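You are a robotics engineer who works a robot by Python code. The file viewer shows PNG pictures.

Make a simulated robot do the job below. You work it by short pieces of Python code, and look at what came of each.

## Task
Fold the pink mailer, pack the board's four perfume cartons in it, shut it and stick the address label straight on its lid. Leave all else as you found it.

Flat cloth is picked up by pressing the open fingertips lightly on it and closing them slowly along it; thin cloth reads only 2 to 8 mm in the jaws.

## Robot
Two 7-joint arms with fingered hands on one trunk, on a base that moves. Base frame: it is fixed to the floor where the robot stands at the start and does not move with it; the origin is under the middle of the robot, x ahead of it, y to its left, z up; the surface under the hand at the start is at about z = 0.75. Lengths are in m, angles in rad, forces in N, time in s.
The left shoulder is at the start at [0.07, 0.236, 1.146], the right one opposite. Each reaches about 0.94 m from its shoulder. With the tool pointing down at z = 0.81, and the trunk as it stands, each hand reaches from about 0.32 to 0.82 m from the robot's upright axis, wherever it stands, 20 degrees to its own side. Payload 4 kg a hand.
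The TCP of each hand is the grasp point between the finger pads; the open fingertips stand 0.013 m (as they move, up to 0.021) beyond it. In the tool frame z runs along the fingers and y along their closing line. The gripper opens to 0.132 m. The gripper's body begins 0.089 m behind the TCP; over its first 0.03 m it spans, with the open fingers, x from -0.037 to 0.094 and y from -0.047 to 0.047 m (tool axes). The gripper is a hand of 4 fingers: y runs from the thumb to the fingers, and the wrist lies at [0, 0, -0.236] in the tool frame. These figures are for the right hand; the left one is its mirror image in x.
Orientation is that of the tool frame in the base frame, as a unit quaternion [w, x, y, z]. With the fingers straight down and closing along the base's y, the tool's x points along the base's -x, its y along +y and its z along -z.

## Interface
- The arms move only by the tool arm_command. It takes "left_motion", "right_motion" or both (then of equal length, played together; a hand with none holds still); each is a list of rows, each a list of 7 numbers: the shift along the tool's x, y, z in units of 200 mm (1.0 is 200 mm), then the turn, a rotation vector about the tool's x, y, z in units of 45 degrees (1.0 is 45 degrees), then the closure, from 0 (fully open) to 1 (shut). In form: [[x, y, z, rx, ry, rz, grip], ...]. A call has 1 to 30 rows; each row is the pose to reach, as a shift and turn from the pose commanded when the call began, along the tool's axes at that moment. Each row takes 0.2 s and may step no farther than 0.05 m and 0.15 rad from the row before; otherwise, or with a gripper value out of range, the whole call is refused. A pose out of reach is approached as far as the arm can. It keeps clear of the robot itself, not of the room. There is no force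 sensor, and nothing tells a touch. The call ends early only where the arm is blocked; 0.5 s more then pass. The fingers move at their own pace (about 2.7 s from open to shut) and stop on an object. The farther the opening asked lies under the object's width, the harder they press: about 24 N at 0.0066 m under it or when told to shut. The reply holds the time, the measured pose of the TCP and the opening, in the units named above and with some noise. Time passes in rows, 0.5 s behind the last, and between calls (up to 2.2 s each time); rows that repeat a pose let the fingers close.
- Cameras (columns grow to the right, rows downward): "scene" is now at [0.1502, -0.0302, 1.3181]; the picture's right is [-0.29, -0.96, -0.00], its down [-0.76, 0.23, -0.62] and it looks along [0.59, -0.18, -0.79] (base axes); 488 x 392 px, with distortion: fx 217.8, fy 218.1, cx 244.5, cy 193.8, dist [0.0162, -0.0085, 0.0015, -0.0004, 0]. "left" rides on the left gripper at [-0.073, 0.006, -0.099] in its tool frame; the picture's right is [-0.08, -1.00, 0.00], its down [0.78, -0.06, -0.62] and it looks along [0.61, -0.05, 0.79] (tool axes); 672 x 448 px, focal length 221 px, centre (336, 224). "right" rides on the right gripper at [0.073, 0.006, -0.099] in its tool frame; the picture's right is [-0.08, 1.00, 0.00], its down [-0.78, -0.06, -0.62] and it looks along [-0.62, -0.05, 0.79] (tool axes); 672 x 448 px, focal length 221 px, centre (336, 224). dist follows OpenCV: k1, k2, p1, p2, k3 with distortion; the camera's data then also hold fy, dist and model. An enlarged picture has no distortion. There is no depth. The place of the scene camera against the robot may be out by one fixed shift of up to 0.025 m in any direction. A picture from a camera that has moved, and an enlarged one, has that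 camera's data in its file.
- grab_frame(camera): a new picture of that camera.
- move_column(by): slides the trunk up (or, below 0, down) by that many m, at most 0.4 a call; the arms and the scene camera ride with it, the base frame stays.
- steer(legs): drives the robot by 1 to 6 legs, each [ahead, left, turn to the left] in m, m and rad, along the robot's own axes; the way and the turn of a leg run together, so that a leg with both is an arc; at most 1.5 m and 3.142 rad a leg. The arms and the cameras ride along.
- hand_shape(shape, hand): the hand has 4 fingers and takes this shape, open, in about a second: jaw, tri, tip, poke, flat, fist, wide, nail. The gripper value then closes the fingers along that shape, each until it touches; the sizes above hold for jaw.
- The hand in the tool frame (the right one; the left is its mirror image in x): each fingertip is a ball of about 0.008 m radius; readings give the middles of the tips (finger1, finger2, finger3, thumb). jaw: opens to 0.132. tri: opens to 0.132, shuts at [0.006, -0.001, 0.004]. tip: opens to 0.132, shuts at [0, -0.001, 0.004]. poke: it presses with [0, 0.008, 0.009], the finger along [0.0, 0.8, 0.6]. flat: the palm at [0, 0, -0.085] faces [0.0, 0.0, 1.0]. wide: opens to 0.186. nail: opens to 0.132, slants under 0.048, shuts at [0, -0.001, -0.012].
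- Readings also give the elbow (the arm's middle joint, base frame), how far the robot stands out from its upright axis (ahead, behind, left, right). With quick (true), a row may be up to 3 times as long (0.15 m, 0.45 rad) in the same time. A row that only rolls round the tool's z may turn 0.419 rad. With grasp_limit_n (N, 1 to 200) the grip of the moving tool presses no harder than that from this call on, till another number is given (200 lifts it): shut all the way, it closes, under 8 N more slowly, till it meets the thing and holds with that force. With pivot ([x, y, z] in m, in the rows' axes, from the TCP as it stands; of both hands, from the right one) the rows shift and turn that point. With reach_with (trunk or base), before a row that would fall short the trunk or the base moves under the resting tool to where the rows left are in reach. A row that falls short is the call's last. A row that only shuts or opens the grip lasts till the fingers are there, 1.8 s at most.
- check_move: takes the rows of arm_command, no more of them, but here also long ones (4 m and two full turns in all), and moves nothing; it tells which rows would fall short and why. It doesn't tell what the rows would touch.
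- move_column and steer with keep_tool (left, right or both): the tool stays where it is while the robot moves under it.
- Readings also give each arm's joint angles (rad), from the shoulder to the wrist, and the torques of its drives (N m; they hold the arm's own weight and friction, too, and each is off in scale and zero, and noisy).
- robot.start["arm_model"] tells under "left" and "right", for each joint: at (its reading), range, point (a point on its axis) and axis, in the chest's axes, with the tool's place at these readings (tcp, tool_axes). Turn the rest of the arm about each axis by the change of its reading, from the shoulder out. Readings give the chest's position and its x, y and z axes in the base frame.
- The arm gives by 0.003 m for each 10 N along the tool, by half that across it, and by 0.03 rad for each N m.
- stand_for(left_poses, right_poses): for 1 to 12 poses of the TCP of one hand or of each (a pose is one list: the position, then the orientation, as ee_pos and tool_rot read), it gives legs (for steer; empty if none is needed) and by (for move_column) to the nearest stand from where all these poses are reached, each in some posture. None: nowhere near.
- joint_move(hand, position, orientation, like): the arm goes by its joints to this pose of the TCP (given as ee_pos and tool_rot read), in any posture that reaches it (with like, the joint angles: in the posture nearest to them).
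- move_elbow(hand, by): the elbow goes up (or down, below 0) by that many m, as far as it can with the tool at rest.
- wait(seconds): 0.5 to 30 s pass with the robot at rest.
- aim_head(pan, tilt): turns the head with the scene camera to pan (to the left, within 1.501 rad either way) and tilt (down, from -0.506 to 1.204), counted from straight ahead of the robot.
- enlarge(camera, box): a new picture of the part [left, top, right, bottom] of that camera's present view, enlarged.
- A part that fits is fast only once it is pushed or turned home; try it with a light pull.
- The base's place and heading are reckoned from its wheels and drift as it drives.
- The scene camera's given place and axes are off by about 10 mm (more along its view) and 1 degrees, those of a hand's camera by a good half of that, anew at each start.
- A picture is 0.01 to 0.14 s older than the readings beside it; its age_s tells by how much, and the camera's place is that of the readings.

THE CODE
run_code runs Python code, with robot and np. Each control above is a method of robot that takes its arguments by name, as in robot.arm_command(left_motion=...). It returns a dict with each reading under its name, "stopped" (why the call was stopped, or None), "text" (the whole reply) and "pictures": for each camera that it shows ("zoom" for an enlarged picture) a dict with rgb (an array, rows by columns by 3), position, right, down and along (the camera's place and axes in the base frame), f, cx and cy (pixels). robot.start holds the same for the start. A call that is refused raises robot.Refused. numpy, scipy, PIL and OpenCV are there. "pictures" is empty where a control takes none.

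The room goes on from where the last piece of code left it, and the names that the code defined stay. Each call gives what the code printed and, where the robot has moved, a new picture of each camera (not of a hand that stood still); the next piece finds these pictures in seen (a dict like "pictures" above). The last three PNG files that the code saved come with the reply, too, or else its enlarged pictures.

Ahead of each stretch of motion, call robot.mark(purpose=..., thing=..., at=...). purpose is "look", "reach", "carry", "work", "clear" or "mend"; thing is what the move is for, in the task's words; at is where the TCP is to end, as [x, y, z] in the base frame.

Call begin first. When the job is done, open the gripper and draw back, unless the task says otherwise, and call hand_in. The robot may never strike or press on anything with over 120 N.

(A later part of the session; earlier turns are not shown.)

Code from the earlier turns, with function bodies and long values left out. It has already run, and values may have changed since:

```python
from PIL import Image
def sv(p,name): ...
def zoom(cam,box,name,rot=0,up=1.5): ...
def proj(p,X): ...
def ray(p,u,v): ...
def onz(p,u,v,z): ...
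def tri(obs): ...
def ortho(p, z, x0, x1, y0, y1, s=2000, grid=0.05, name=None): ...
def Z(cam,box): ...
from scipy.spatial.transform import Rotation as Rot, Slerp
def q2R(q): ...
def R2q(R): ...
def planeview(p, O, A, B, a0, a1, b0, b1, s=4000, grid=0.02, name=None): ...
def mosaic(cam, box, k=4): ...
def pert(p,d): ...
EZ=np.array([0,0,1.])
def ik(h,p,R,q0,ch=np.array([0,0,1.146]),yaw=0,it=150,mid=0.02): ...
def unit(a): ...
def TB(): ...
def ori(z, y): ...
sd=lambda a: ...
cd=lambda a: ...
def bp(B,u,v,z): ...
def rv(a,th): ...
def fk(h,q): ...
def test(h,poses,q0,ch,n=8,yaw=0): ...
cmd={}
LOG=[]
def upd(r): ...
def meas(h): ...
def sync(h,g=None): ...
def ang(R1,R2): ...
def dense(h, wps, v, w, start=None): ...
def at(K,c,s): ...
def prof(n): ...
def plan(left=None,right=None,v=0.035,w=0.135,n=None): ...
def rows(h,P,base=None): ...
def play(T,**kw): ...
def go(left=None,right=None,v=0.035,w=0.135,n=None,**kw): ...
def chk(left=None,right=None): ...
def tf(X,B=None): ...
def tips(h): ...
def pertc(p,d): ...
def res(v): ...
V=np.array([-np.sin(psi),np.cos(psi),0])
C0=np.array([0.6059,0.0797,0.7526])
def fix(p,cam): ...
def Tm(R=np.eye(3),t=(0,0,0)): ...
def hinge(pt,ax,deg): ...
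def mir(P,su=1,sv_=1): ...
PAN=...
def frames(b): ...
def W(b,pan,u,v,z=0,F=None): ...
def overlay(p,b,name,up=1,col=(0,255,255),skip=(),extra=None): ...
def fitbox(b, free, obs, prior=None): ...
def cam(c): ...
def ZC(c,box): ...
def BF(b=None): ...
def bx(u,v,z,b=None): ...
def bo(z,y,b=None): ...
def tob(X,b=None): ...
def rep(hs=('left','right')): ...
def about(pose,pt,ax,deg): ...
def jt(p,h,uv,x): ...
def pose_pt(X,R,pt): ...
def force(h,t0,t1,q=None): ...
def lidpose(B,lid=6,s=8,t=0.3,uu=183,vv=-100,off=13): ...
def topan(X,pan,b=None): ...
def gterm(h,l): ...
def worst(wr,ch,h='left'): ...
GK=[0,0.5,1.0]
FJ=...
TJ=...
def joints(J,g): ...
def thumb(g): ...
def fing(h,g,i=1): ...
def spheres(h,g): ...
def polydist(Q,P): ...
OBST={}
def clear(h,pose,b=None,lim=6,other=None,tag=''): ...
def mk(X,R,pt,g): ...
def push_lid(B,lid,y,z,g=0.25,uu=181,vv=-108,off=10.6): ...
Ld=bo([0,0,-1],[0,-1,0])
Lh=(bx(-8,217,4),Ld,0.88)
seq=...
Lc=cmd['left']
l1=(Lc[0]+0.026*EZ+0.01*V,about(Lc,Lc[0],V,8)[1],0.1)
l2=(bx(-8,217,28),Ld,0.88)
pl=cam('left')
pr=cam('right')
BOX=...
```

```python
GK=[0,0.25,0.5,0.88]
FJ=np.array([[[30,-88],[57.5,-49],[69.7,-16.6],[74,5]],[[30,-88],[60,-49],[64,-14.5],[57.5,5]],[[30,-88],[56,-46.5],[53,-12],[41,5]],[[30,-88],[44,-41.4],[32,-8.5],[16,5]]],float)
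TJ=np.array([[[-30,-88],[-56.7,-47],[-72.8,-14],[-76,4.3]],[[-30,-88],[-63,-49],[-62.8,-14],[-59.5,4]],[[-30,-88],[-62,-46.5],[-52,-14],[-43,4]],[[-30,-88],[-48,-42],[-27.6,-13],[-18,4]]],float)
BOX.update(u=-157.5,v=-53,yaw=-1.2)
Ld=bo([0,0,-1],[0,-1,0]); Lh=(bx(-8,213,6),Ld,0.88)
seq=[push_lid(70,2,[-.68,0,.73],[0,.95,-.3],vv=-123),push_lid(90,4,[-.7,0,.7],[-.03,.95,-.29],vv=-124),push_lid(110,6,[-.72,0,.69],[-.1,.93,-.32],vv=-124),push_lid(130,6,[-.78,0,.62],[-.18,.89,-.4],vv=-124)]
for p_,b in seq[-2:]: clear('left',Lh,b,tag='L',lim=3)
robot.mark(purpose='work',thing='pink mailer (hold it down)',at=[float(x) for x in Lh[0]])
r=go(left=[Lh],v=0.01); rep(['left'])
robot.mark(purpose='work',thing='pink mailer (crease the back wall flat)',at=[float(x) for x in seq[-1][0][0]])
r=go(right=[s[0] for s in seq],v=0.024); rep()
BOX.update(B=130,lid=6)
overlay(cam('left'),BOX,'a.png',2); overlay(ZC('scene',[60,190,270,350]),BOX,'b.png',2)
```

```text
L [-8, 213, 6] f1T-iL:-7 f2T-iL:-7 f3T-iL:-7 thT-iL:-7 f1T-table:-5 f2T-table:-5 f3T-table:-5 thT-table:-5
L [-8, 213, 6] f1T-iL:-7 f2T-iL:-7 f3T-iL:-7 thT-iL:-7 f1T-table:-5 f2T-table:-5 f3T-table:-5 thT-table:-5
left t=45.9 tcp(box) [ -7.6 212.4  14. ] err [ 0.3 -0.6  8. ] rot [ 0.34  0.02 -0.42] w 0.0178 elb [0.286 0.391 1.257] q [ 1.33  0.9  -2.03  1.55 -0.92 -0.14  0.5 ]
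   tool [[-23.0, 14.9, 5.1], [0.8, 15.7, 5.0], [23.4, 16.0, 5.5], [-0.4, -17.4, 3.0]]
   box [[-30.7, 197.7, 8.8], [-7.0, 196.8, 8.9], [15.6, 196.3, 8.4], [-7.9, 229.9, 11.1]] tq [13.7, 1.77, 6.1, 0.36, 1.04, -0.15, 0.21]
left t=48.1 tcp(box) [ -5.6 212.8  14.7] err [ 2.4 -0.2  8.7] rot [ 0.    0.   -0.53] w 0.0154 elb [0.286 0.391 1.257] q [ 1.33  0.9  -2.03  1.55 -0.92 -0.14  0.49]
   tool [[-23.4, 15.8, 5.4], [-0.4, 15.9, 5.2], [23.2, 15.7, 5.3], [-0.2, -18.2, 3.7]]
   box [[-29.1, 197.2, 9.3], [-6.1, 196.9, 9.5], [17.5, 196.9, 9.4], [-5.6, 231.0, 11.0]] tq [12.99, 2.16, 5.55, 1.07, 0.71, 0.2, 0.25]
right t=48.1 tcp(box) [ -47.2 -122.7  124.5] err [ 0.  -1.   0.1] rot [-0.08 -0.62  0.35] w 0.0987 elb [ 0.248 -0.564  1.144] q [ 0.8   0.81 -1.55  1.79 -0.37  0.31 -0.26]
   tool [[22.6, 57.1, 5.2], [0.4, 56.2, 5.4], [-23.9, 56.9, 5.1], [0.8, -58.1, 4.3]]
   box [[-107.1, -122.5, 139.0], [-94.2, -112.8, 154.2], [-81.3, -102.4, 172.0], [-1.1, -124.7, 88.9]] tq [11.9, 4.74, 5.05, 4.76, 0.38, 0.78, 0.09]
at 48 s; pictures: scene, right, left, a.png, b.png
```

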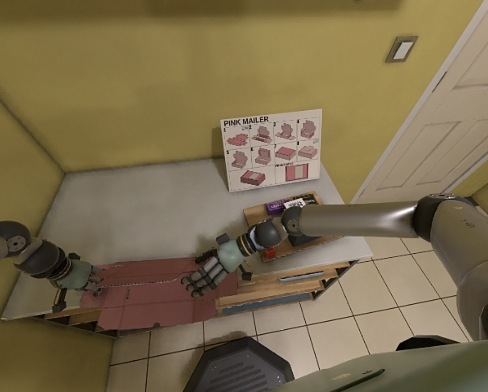

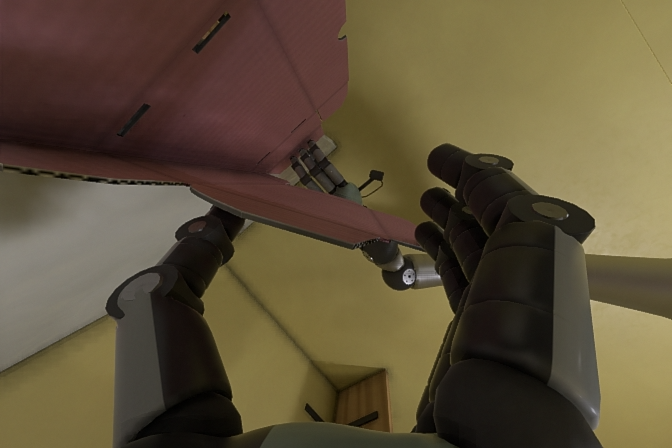

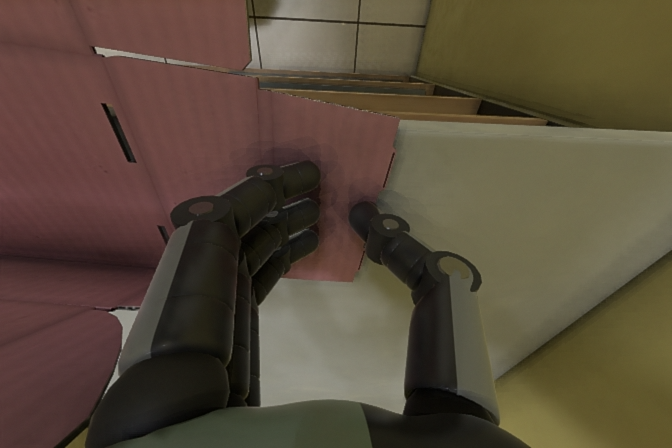

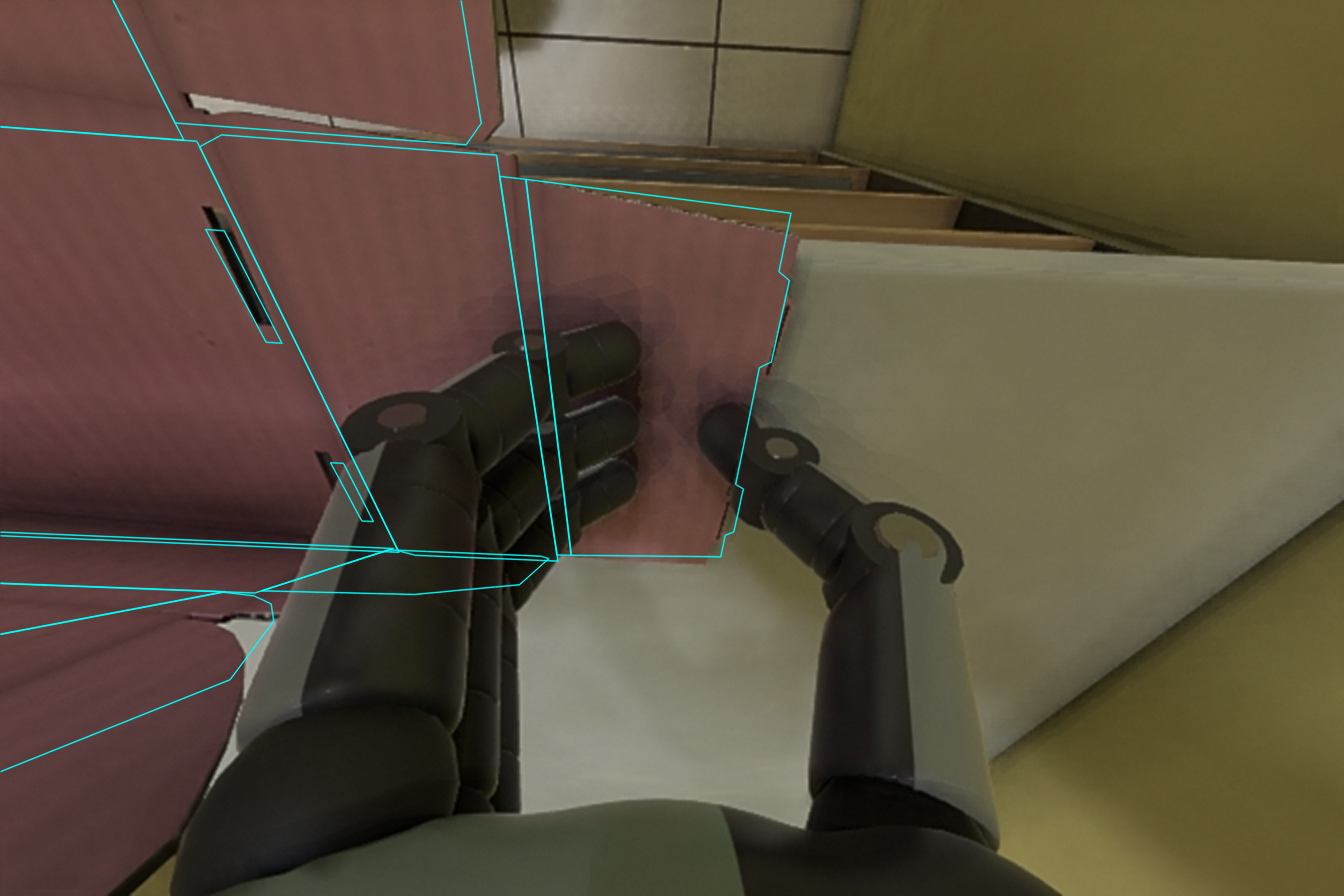

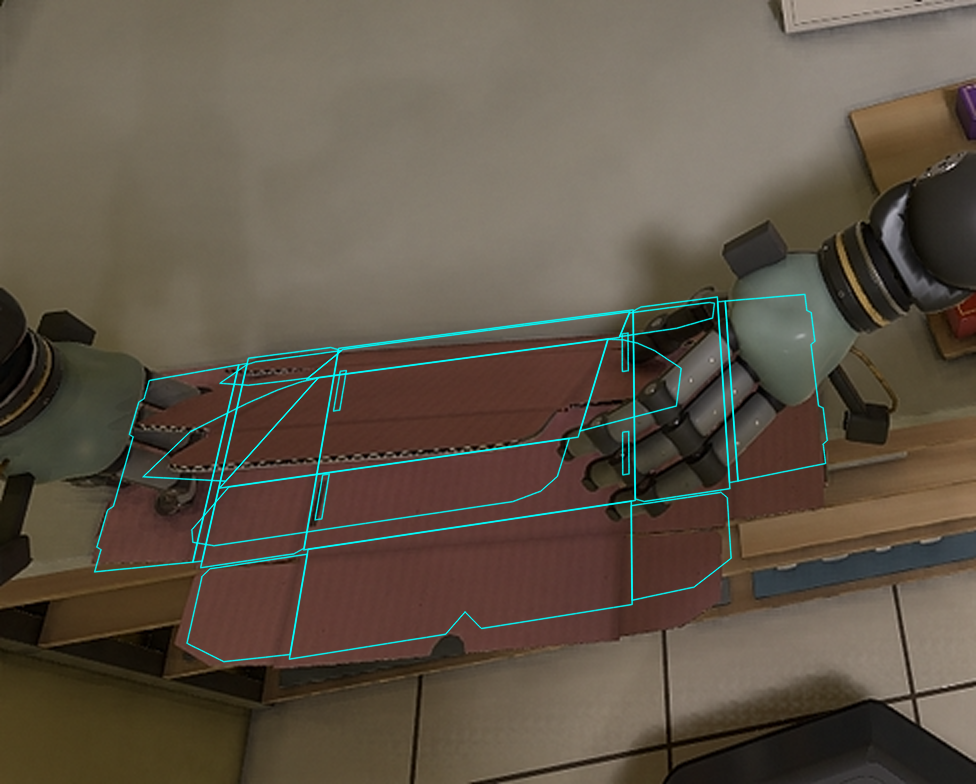

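```python
pl=cam('left'); pr=cam('right'); pz=ZC('scene',[60,190,270,350])
BOX=fitbox(BOX,['u','v','yaw','B','lid','pitch'],[(pl,'base',-51,99.7,101,103),(pl,'base',-22,104,137,163),(pl,'iL',-63.3,239.2,400,119),(pl,'oL',-70.5,172.2,259,77),(pl,'B',131.5,105.3,95,308),
 (pz,'F',-132,-11,232,326),(pz,'F',-132,11,215,328),(pz,'iR',-63.3,-239.2,413,252),(pz,'eFL',-114,170,88,320),(pz,'F',-132,-105.3,310,320),(pz,'tuck',323,73,95,234),(pz,'tuck',323,-73,257,219),(pr,'base',-22,-104,192,49),(pr,'base',-51,-99.7,230,17),(pr,'base',51,-104,117,134),(pr,'dR',240,-151.5,351,248)])
print(topan(tips('right')[3],'lid'))
overlay(pl,BOX,'a.png',2); overlay(pz,BOX,'b.png',2); overlay(pr,BOX,'c.png',2)
```

```text
{'u': -169.5, 'v': -54.0, 'yaw': -5.2, 'B': 122.0, 'lid': 2.1, 'pitch': 0.3} res [ 0.2  0.7  2.2  3.7 17.8  0.9  0.3  1.8  1.9  0.9  0.2 12.5  0.6  1.2
  1.8  2.5]
[ 170.93041816 -122.33067571   -8.1897524 ]
at 48 s; pictures: a.png, b.png, c.png
```

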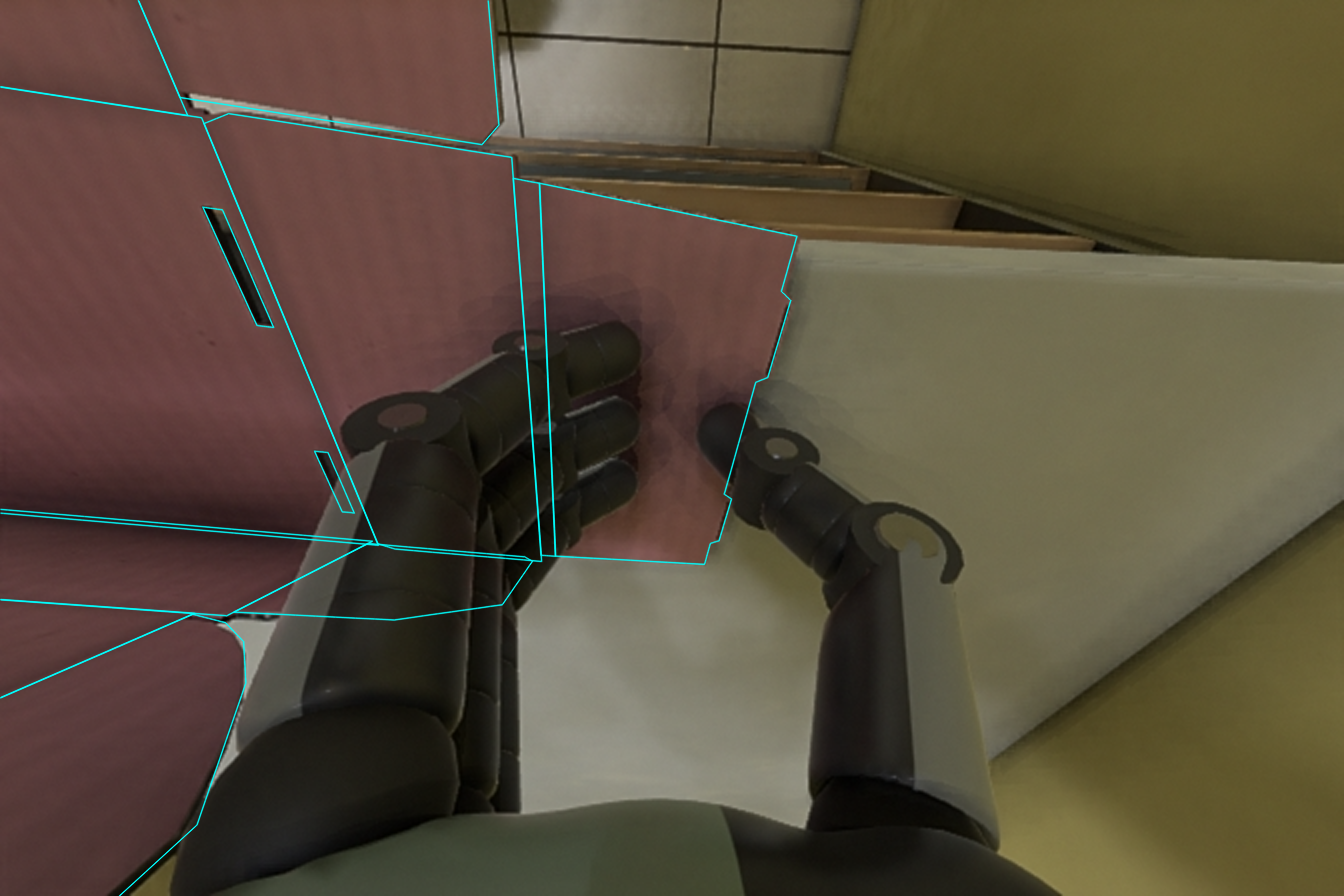

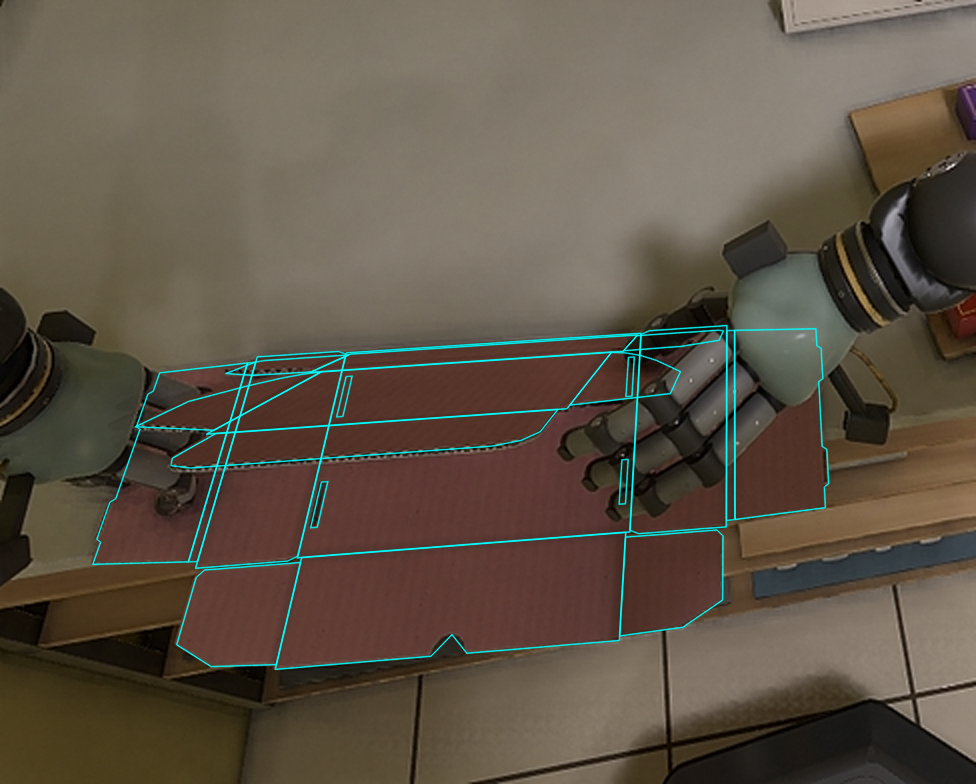

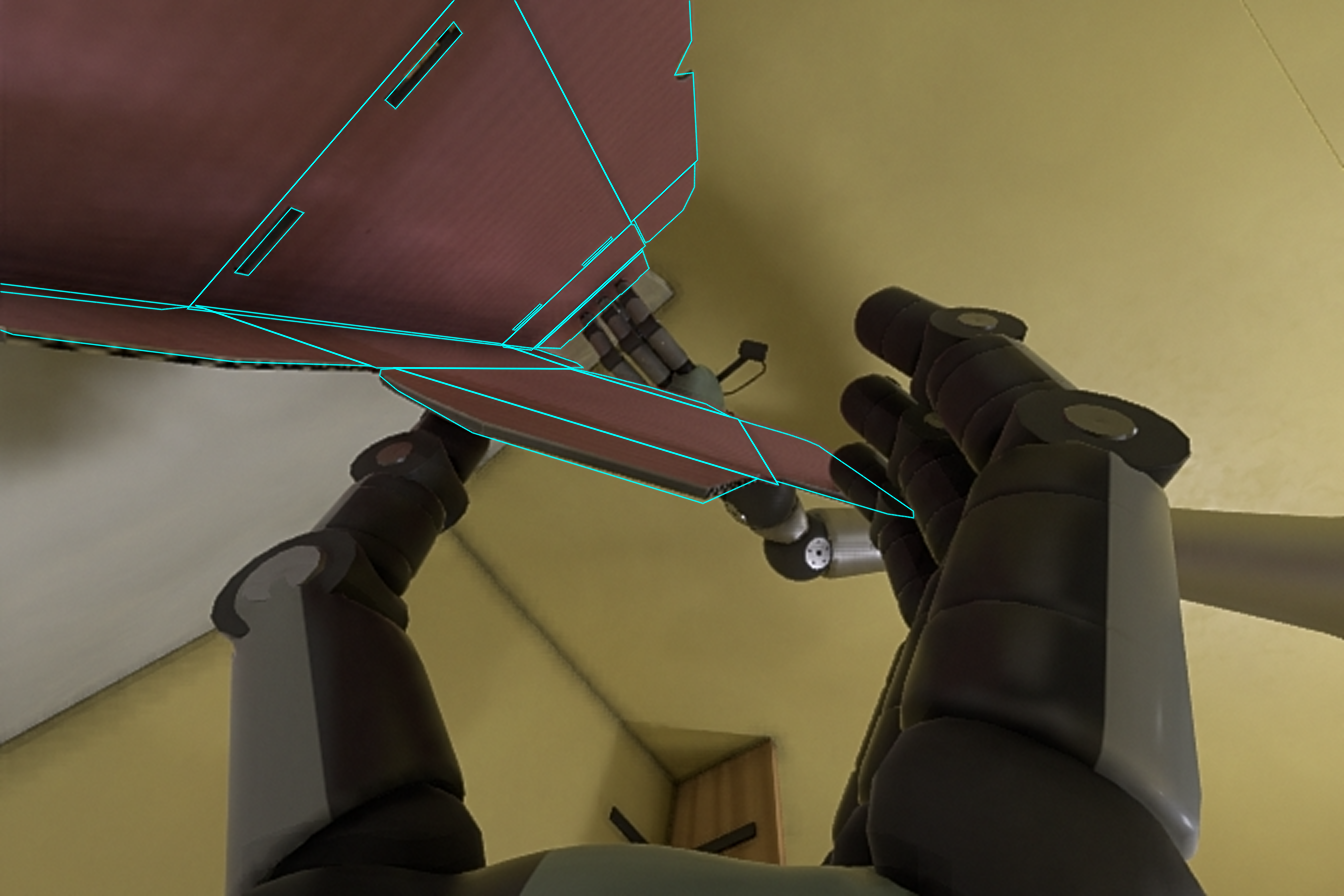

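```python
BOX.update(pitch=0)
seq=[push_lid(135,3,[-.8,0,.6],[-.26,.88,-.42],uu=169,vv=-120,off=9.5),push_lid(150,3,[-.87,0,.5],[-.29,.82,-.5],uu=166,vv=-118,off=9.5),push_lid(165,3,[-.93,0,.37],[-.27,.78,-.58],uu=163,vv=-116,off=9.5),push_lid(176.5,3,[-.95,0,.3],[-.25,.76,-.62],uu=161,vv=-115,off=9.5)]
Lm=(*meas('left'),0.88)
for p_,b in seq: clear('right',p_,b,tag='R%d'%b['B'],lim=10); clear('left',Lm,b,tag='   L',lim=-1)
r=go(right=[s[0] for s in seq],v=0.018); rep()
BOX.update(B=176,lid=3)
overlay(cam('left'),BOX,'a.png',2); overlay(ZC('scene',[60,210,270,370]),BOX,'b.png',2)
```

```text
R135 [-45, -121, 111] thT-dR:-0
   L [-9, 214, 15] 
R150 [-62, -121, 85] thT-dR:-0
   L [-9, 214, 15] 
R165 [-74, -121, 56] thT-dR:-0
   L [-9, 214, 15] 
R176 [-78, -120, 34] thT-base:5 thT-lid:10 thT-dR:-0 thT-oR:3 thT-table:5
   L [-9, 214, 15] 
left t=50.7 tcp(box) [ -8.5 213.4  14.6] err [ 2.4 -0.8  8.6] rot [ 0.    0.   -0.42] w 0.0161 elb [0.286 0.391 1.257] q [ 1.33  0.9  -2.03  1.55 -0.92 -0.14  0.5 ]
   tool [[-23.0, 17.4, 6.7], [-0.4, 17.5, 6.1], [23.1, 15.4, 5.8], [0.2, -19.7, 4.2]]
   box [[-30.4, 194.6, 7.9], [-7.8, 195.9, 8.5], [15.5, 199.5, 8.8], [-9.6, 233.1, 10.4]] tq [13.05, 2.97, 5.01, 0.18, 0.44, -0.33, 0.26]
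right t=50.7 tcp(box) [ -78.5 -121.1   34.7] err [-0.7 -0.8  0.8] rot [-0.17 -0.4   0.23] w 0.0985 elb [ 0.265 -0.53   1.121] q [ 0.8   0.68 -1.69  1.75 -0.41  0.04 -0.56]
   tool [[22.6, 57.1, 5.2], [0.4, 56.2, 5.4], [-23.9, 56.9, 5.1], [0.2, -58.8, 3.9]]
   box [[-138.6, -134.5, 33.9], [-133.0, -119.7, 49.4], [-128.2, -103.8, 67.3], [-23.9, -115.9, 13.0]] tq [12.73, 2.01, 5.8, 4.48, 0.75, 0.46, 0.08]
at 51 s; pictures: scene, right, a.png, b.png
```

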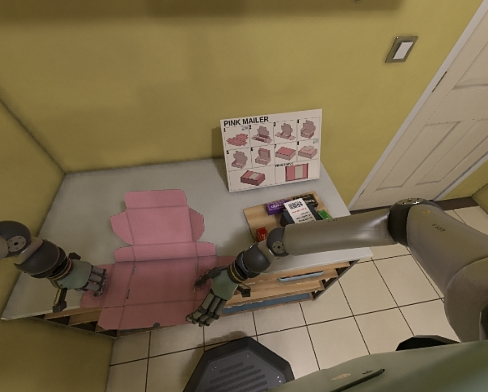

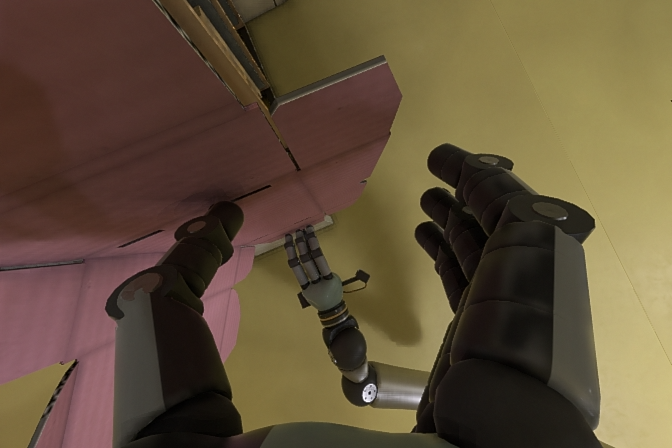

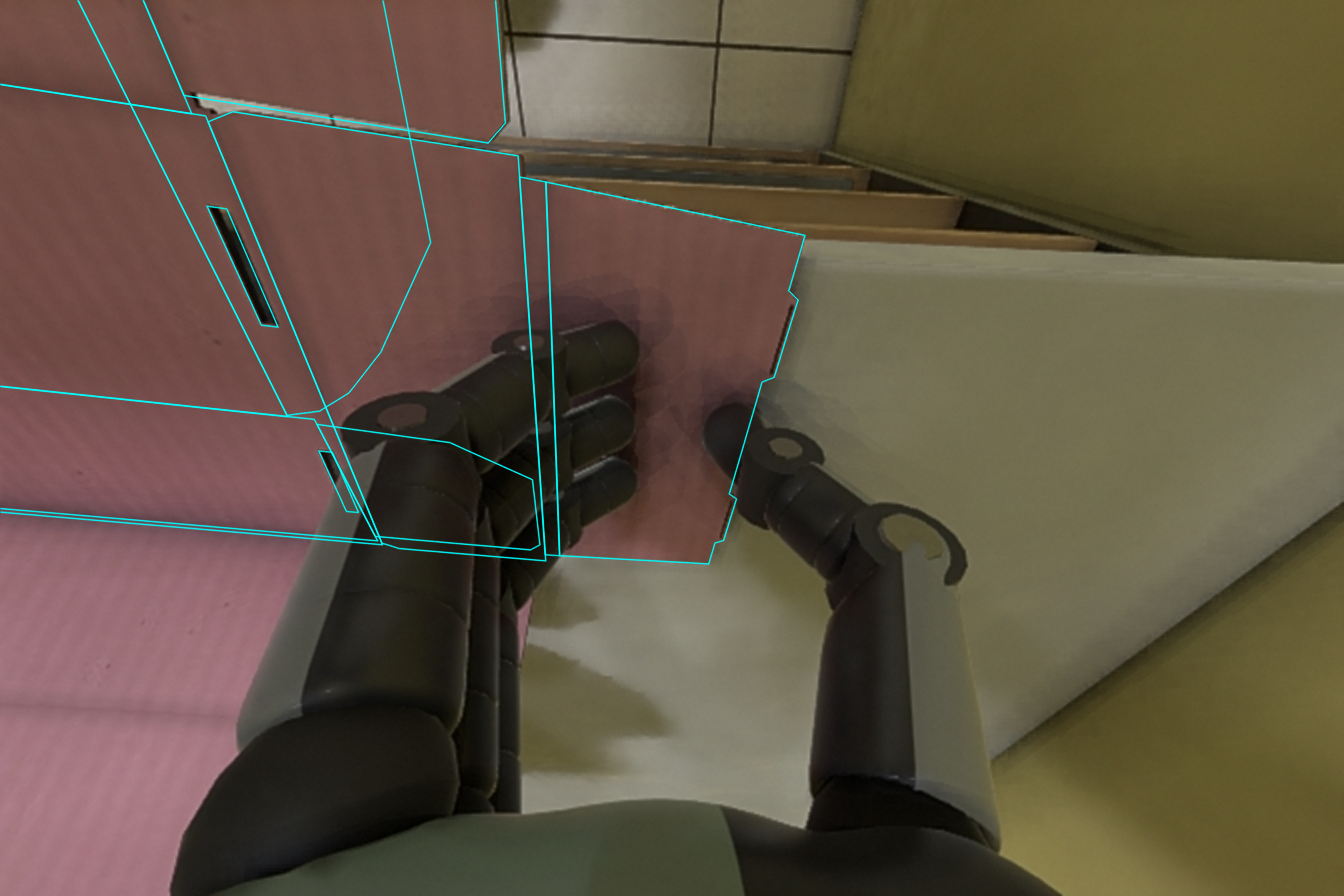

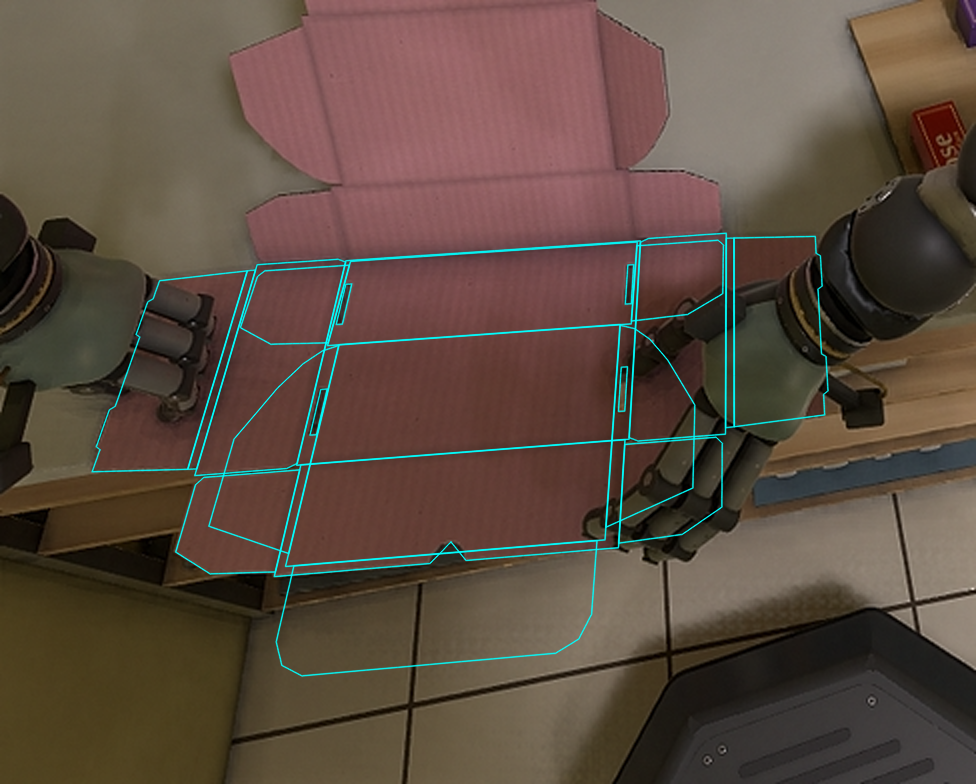

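```python
pz=ZC('scene',[80,175,260,335]); sv(pz,'a.png'); Image.open('a.png').resize((976,784),Image.LANCZOS).save('a.png')
BOX.update(B=50,lid=0,dR=40)
pr=cam('right'); overlay(pz,BOX,'b.png',2); overlay(pr,BOX,'c.png',2)
```

```text
at 51 s; pictures: a.png, b.png, c.png
```

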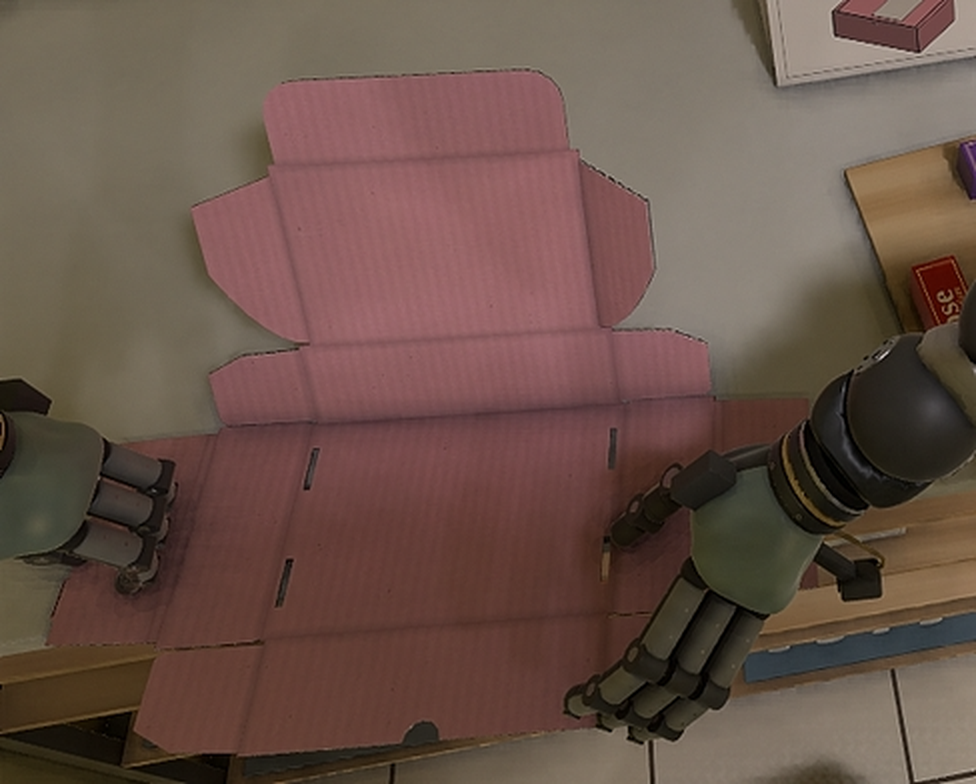

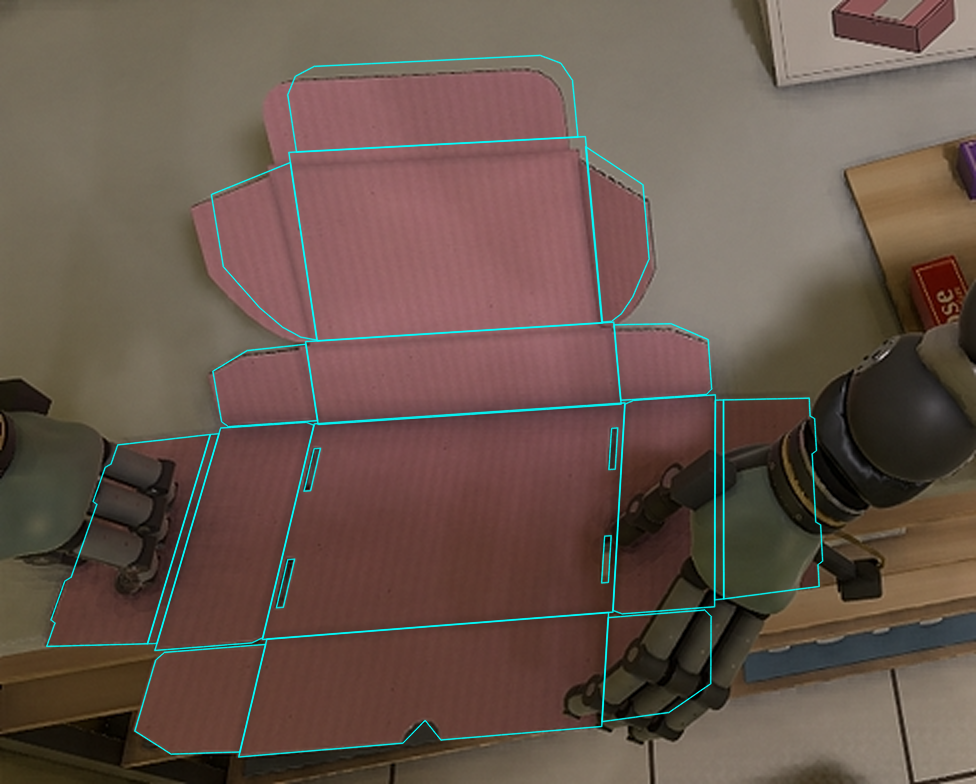

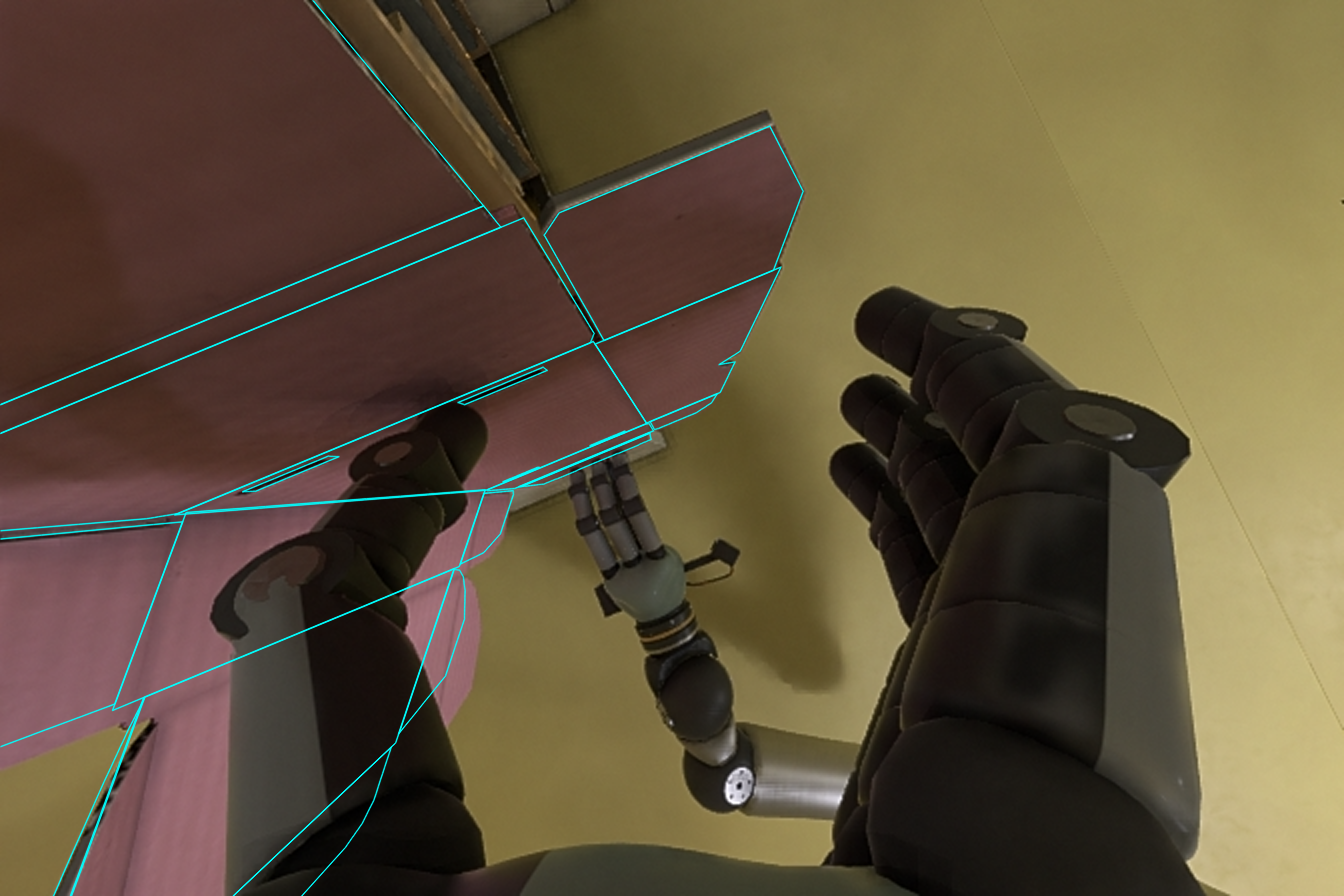

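```python
def h2(p,pan,u,v,c,r_,k=2): return (p,pan,u,v,(c+.5)/k-.5,(r_+.5)/k-.5)
BOX=fitbox(BOX,['B','lid','dR','tuck','dL'],[h2(pz,'lid',266,-97.5,578,150),h2(pz,'lid',266,97.5,270,166),h2(pz,'dL',240,151.5,192,209),h2(pz,'dR',240,-151.5,648,202),h2(pz,'dR',189,-151.5,656,267),h2(pz,'eBR',114,-170,708,345),h2(pz,'eBL',114,170,209,375),h2(pz,'B',131.5,-105.3,611,327),h2(pz,'B',131.5,105.3,300,346),h2(pz,'tuck',323,-73,532,71),h2(pz,'tuck',323,73,288,83),h2(pr,'B',131.5,-105.3,121,727)])
overlay(pz,BOX,'b.png',2)
for l in LOG[-3:]:
    g,p,R,P,A=gterm('right',l); print(l['time'],np.round(g[:,0],2),l['right_joint torques'][4:])
```

```text
{'B': 54.0, 'lid': 5.7, 'dR': 30.6, 'tuck': 2.1, 'dL': 2.3} res [0.3 0.1 0.3 0.9 1.4 1.9 1.1 1.4 1.5 2.5 0.4 6.9]
45.9 [1.02 0.76] [1.0, 0.81, 0.02]
48.1 [0.97 0.76] [0.38, 0.78, 0.09]
50.7 [0.8  0.68] [0.75, 0.46, 0.08]
at 51 s; pictures: b.png
```

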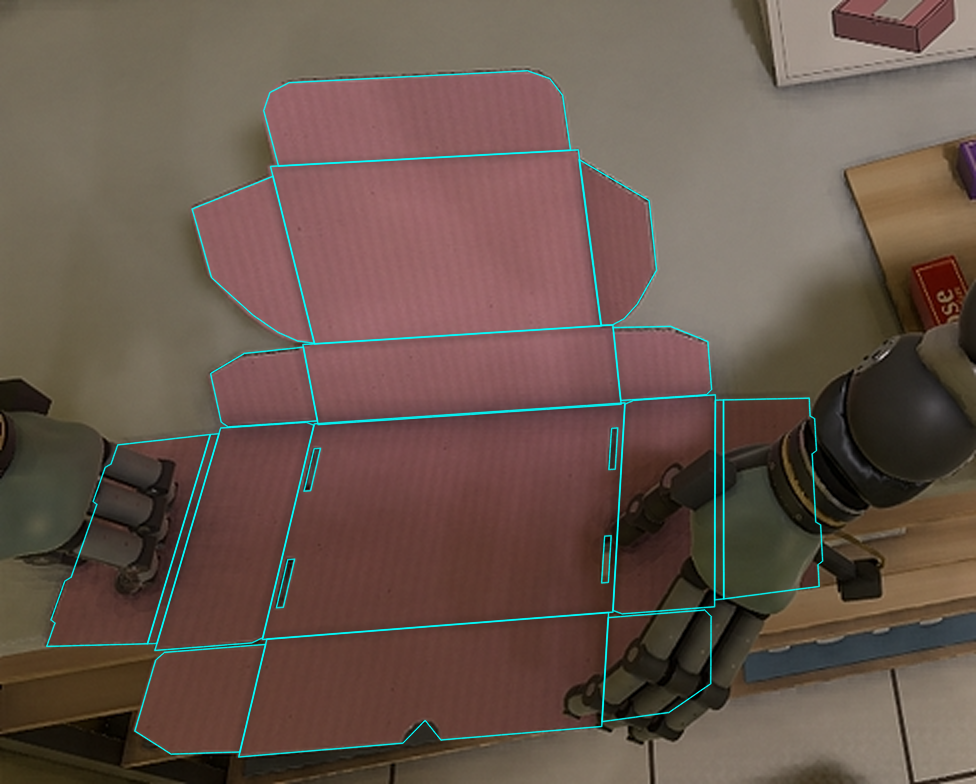

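```python
WMAX={'left':0.132,'right':0.132}
WK=np.array([0,0.016,0.066,0.099,0.132,0.186])
FJ=np.array([[[30,-88],[41,-40],[26,-7],[8,5]],[[30,-88],[44,-41.4],[32,-8.5],[16,5]],[[30,-88],[56,-46.5],[53,-12],[41,5]],[[30,-88],[60,-49],[64,-14.5],[57.5,5]],[[30,-88],[57.5,-49],[69.7,-16.6],[74,5]],[[30,-88],[66,-57],[89,-30],[101,-13]]],float)
TJ=np.array([[[-30,-88],[-44,-40],[-21,-12],[-10,4]],[[-30,-88],[-48,-42],[-27.6,-13],[-18,4]],[[-30,-88],[-62,-46.5],[-52,-14],[-43,4]],[[-30,-88],[-63,-49],[-62.8,-14],[-59.5,4]],[[-30,-88],[-56.7,-47],[-72.8,-14],[-76,4.3]],[[-30,-88],[-66,-55],[-91,-30],[-103,-14]]],float)
def jw(J,w): return np.array([[np.interp(w,WK,J[:,i,k]) for k in range(2)] for i in range(4)])
def G(h,w): return 1-w/WMAX[h]
def TP(w): return np.r_[0,jw(TJ,w)[3]]/1000
def FP(h,w,i=1): return np.r_[(1 if h=='right' else -1)*23*(1-i),jw(FJ,w)[3]]/1000
def spheres(h,g):
    m=1 if h=='right' else -1; S=[]; w=WMAX[h]*(1-g)
    for nm,x,J,rr in[('f1',23*m,FJ,(11,10.5,9,8)),('f2',0,FJ,(11,10.5,9,8)),('f3',-23*m,FJ,(11,10.5,9,8)),('th',0,TJ,(13,12,10,9))]:
        P=jw(J,w)
        for i in range(3):
            for t in np.linspace(0,1,[7,5,4][i],endpoint=False):
                q=P[i]*(1-t)+P[i+1]*t; S.append((nm+'pmd'[i],x,q[0],q[1],rr[i]*(1-t)+rr[i+1]*t))
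        S.append((nm+'T',x,P[3,0],P[3,1],rr[3]))
    for x in(-20,0,20):
        for y in(-26,0,26):
            for z in(-105,-125): S.append(('palm',x,y,z,20))
    for z in(-100,-125): S.append(('fin',-44*m,0,z,11))
    for z in(-150,-170): S.append(('cuff',0,0,z,38))
    S+=[('wrist',0,0,-236,55),('cam',80*m,6,-107,19),('cam',55*m,6,-112,9)]
    return [s[0] for s in S],np.array([s[1:4] for s in S],float)/1000,np.array([s[4] for s in S],float)
def sweep(T,b=None,lim=6,step=1):
    n=len(next(iter(T.values())))
    for i in list(range(0,n-1,step))+[n-1]:
        for h in T:
            o='left' if h=='right' else 'right'
            clear(h,T[h][i],b,lim=lim,other=T[o][i] if o in T else tuple(cmd[o]),tag='%s%d'%(h[0].upper(),i))
def obox(c,yaw,hs): return (np.array(c,float),rv(EZ,np.radians(yaw)),np.array(hs,float))
OBST.update(disp=obox([0.474,-0.465,0.795],4,[58,62,42]),rose=obox([0.453,-0.318,0.774],2,[52,18,19]),lav=obox([0.584,-0.424,0.774],2,[19,53,19]),board=obox([0.513,-0.452,0.752],2,[118,166,5]),label=obox([0.545,-0.461,0.834],4,[18,40,3]))
Rd=bo([0,0,-1],[0,1,0])
Rw=[(bx(-40,-112,55),Rot.from_rotvec(Rot.from_matrix(Rd@cmd['right'][1].T).as_rotvec()*0.35).as_matrix()@cmd['right'][1],0.15),(bx(6,-92,35),Rd,0.)]
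Lw=[(bx(-15,205,60),None,0.88)]
T=plan(left=Lw,right=Rw); sweep(T,step=2); chk(right=Rw+[(bx(6,-92,3),Rd,0.)])
```

```text
L0 [-11, 214, 8] f1d-sL:6 f1T-iL:-5 f2T-iL:-5 f3T-iL:-5 thT-iL:-5 f1T-table:-3 f2T-table:-3 f3T-table:-3 thT-table:-3
R0 [-74, -119, 36] thT-oR:4 thT-table:6
L2 [-12, 212, 16] f1T-iL:4 f2T-iL:4 f3T-iL:4 thT-iL:4 f1T-table:6 f2T-table:6 f3T-table:6 thT-table:6
R2 [-57, -116, 46] 
L4 [-12, 211, 25] 
R4 [-40, -112, 55] 
L6 [-13, 210, 33] 
R6 [-29, -107, 50] 
L8 [-14, 208, 41] 
R8 [-18, -103, 46] 
L10 [-14, 207, 50] 
R10 [-8, -98, 41] 
L12 [-15, 205, 58] 
R12 [3, -93, 36] 
L13 [-15, 205, 60] 
R13 [6, -92, 35] 
every row is in reach
right fingertips at the last pose, as now bent (base frame): [[0.408, 0.014, 0.75], [0.43, 0.009, 0.75], [0.453, 0.005, 0.75], [0.407, -0.104, 0.751]]
at 51 s; pictures: scene
```

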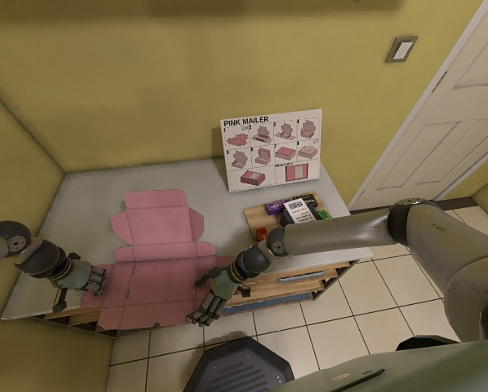

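```python
b2=dict(BOX,yaw=BOX['yaw']+4.2,u=BOX['u']+1)
Rh=(bx(6,-92,4,b2),bo([0,0,-1],[0,1,0],b2),0.)
robot.mark(purpose='reach',thing='pink mailer (hold its floor down)',at=[float(x) for x in Rh[0]])
T=plan(left=Lw,right=Rw); T2=T['right']
K=plan  # keep name
import copy
save=copy.deepcopy(cmd); cmd['right']=list(T['right'][-1])
Tb=plan(right=[(bx(6,-92,9),Rd,0.,0.012),(bx(6,-92,8,b2),Rh[1],0.),Rh],v=0.004,w=0.03); cmd.update(save)
T['right']+=Tb['right']; T['left']+=[T['left'][-1]]*len(Tb['right']); print(len(T['left']))
r=play(T); rep()
BOX.update(b2); BOX['yaw']-=0.5
pz=ZC('scene',[80,175,260,335]); overlay(pz,BOX,'a.png',2); overlay(cam('right'),BOX,'b.png',2)
```

```text
21
left t=56.0 tcp(box) [-14.6 205.7  61.3] err [0.5 0.7 1.3] rot [-0.01  0.11 -0.29] w 0.0159 elb [0.276 0.401 1.279] q [ 1.41  0.96 -1.99  1.69 -1.03 -0.15  0.56]
   tool [[-23.0, 17.4, 6.7], [-0.1, 16.1, 5.0], [23.1, 15.4, 5.8], [0.0, -17.7, 3.3]]
   box [[-36.4, 186.9, 54.6], [-13.7, 189.6, 56.3], [9.5, 191.8, 55.5], [-15.7, 223.4, 58.0]] tq [19.56, 2.71, 9.46, 1.21, -0.06, 0.16, 0.22]
right t=56.0 tcp(box) [ 13.7 -88.   11.7] err [0.3 3.2 7.7] rot [ 0.35 -0.1  -0.27] w 0.1313 elb [ 0.368 -0.313  1.167] q [ 1.11  0.02 -1.74  1.28 -1.25 -0.39  1.37]
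   tool [[23.2, 74.6, 4.9], [-0.1, 74.1, 4.8], [-23.3, 73.9, 4.1], [0.0, -76.8, 2.7]]
   box [[-14.5, -15.1, 7.2], [8.7, -14.0, 7.4], [31.9, -12.6, 8.1], [19.0, -164.6, 8.5]] tq [13.77, -1.2, 2.51, -0.61, 1.06, -1.2, -0.31]
at 56 s; pictures: scene, right, left, a.png, b.png
```

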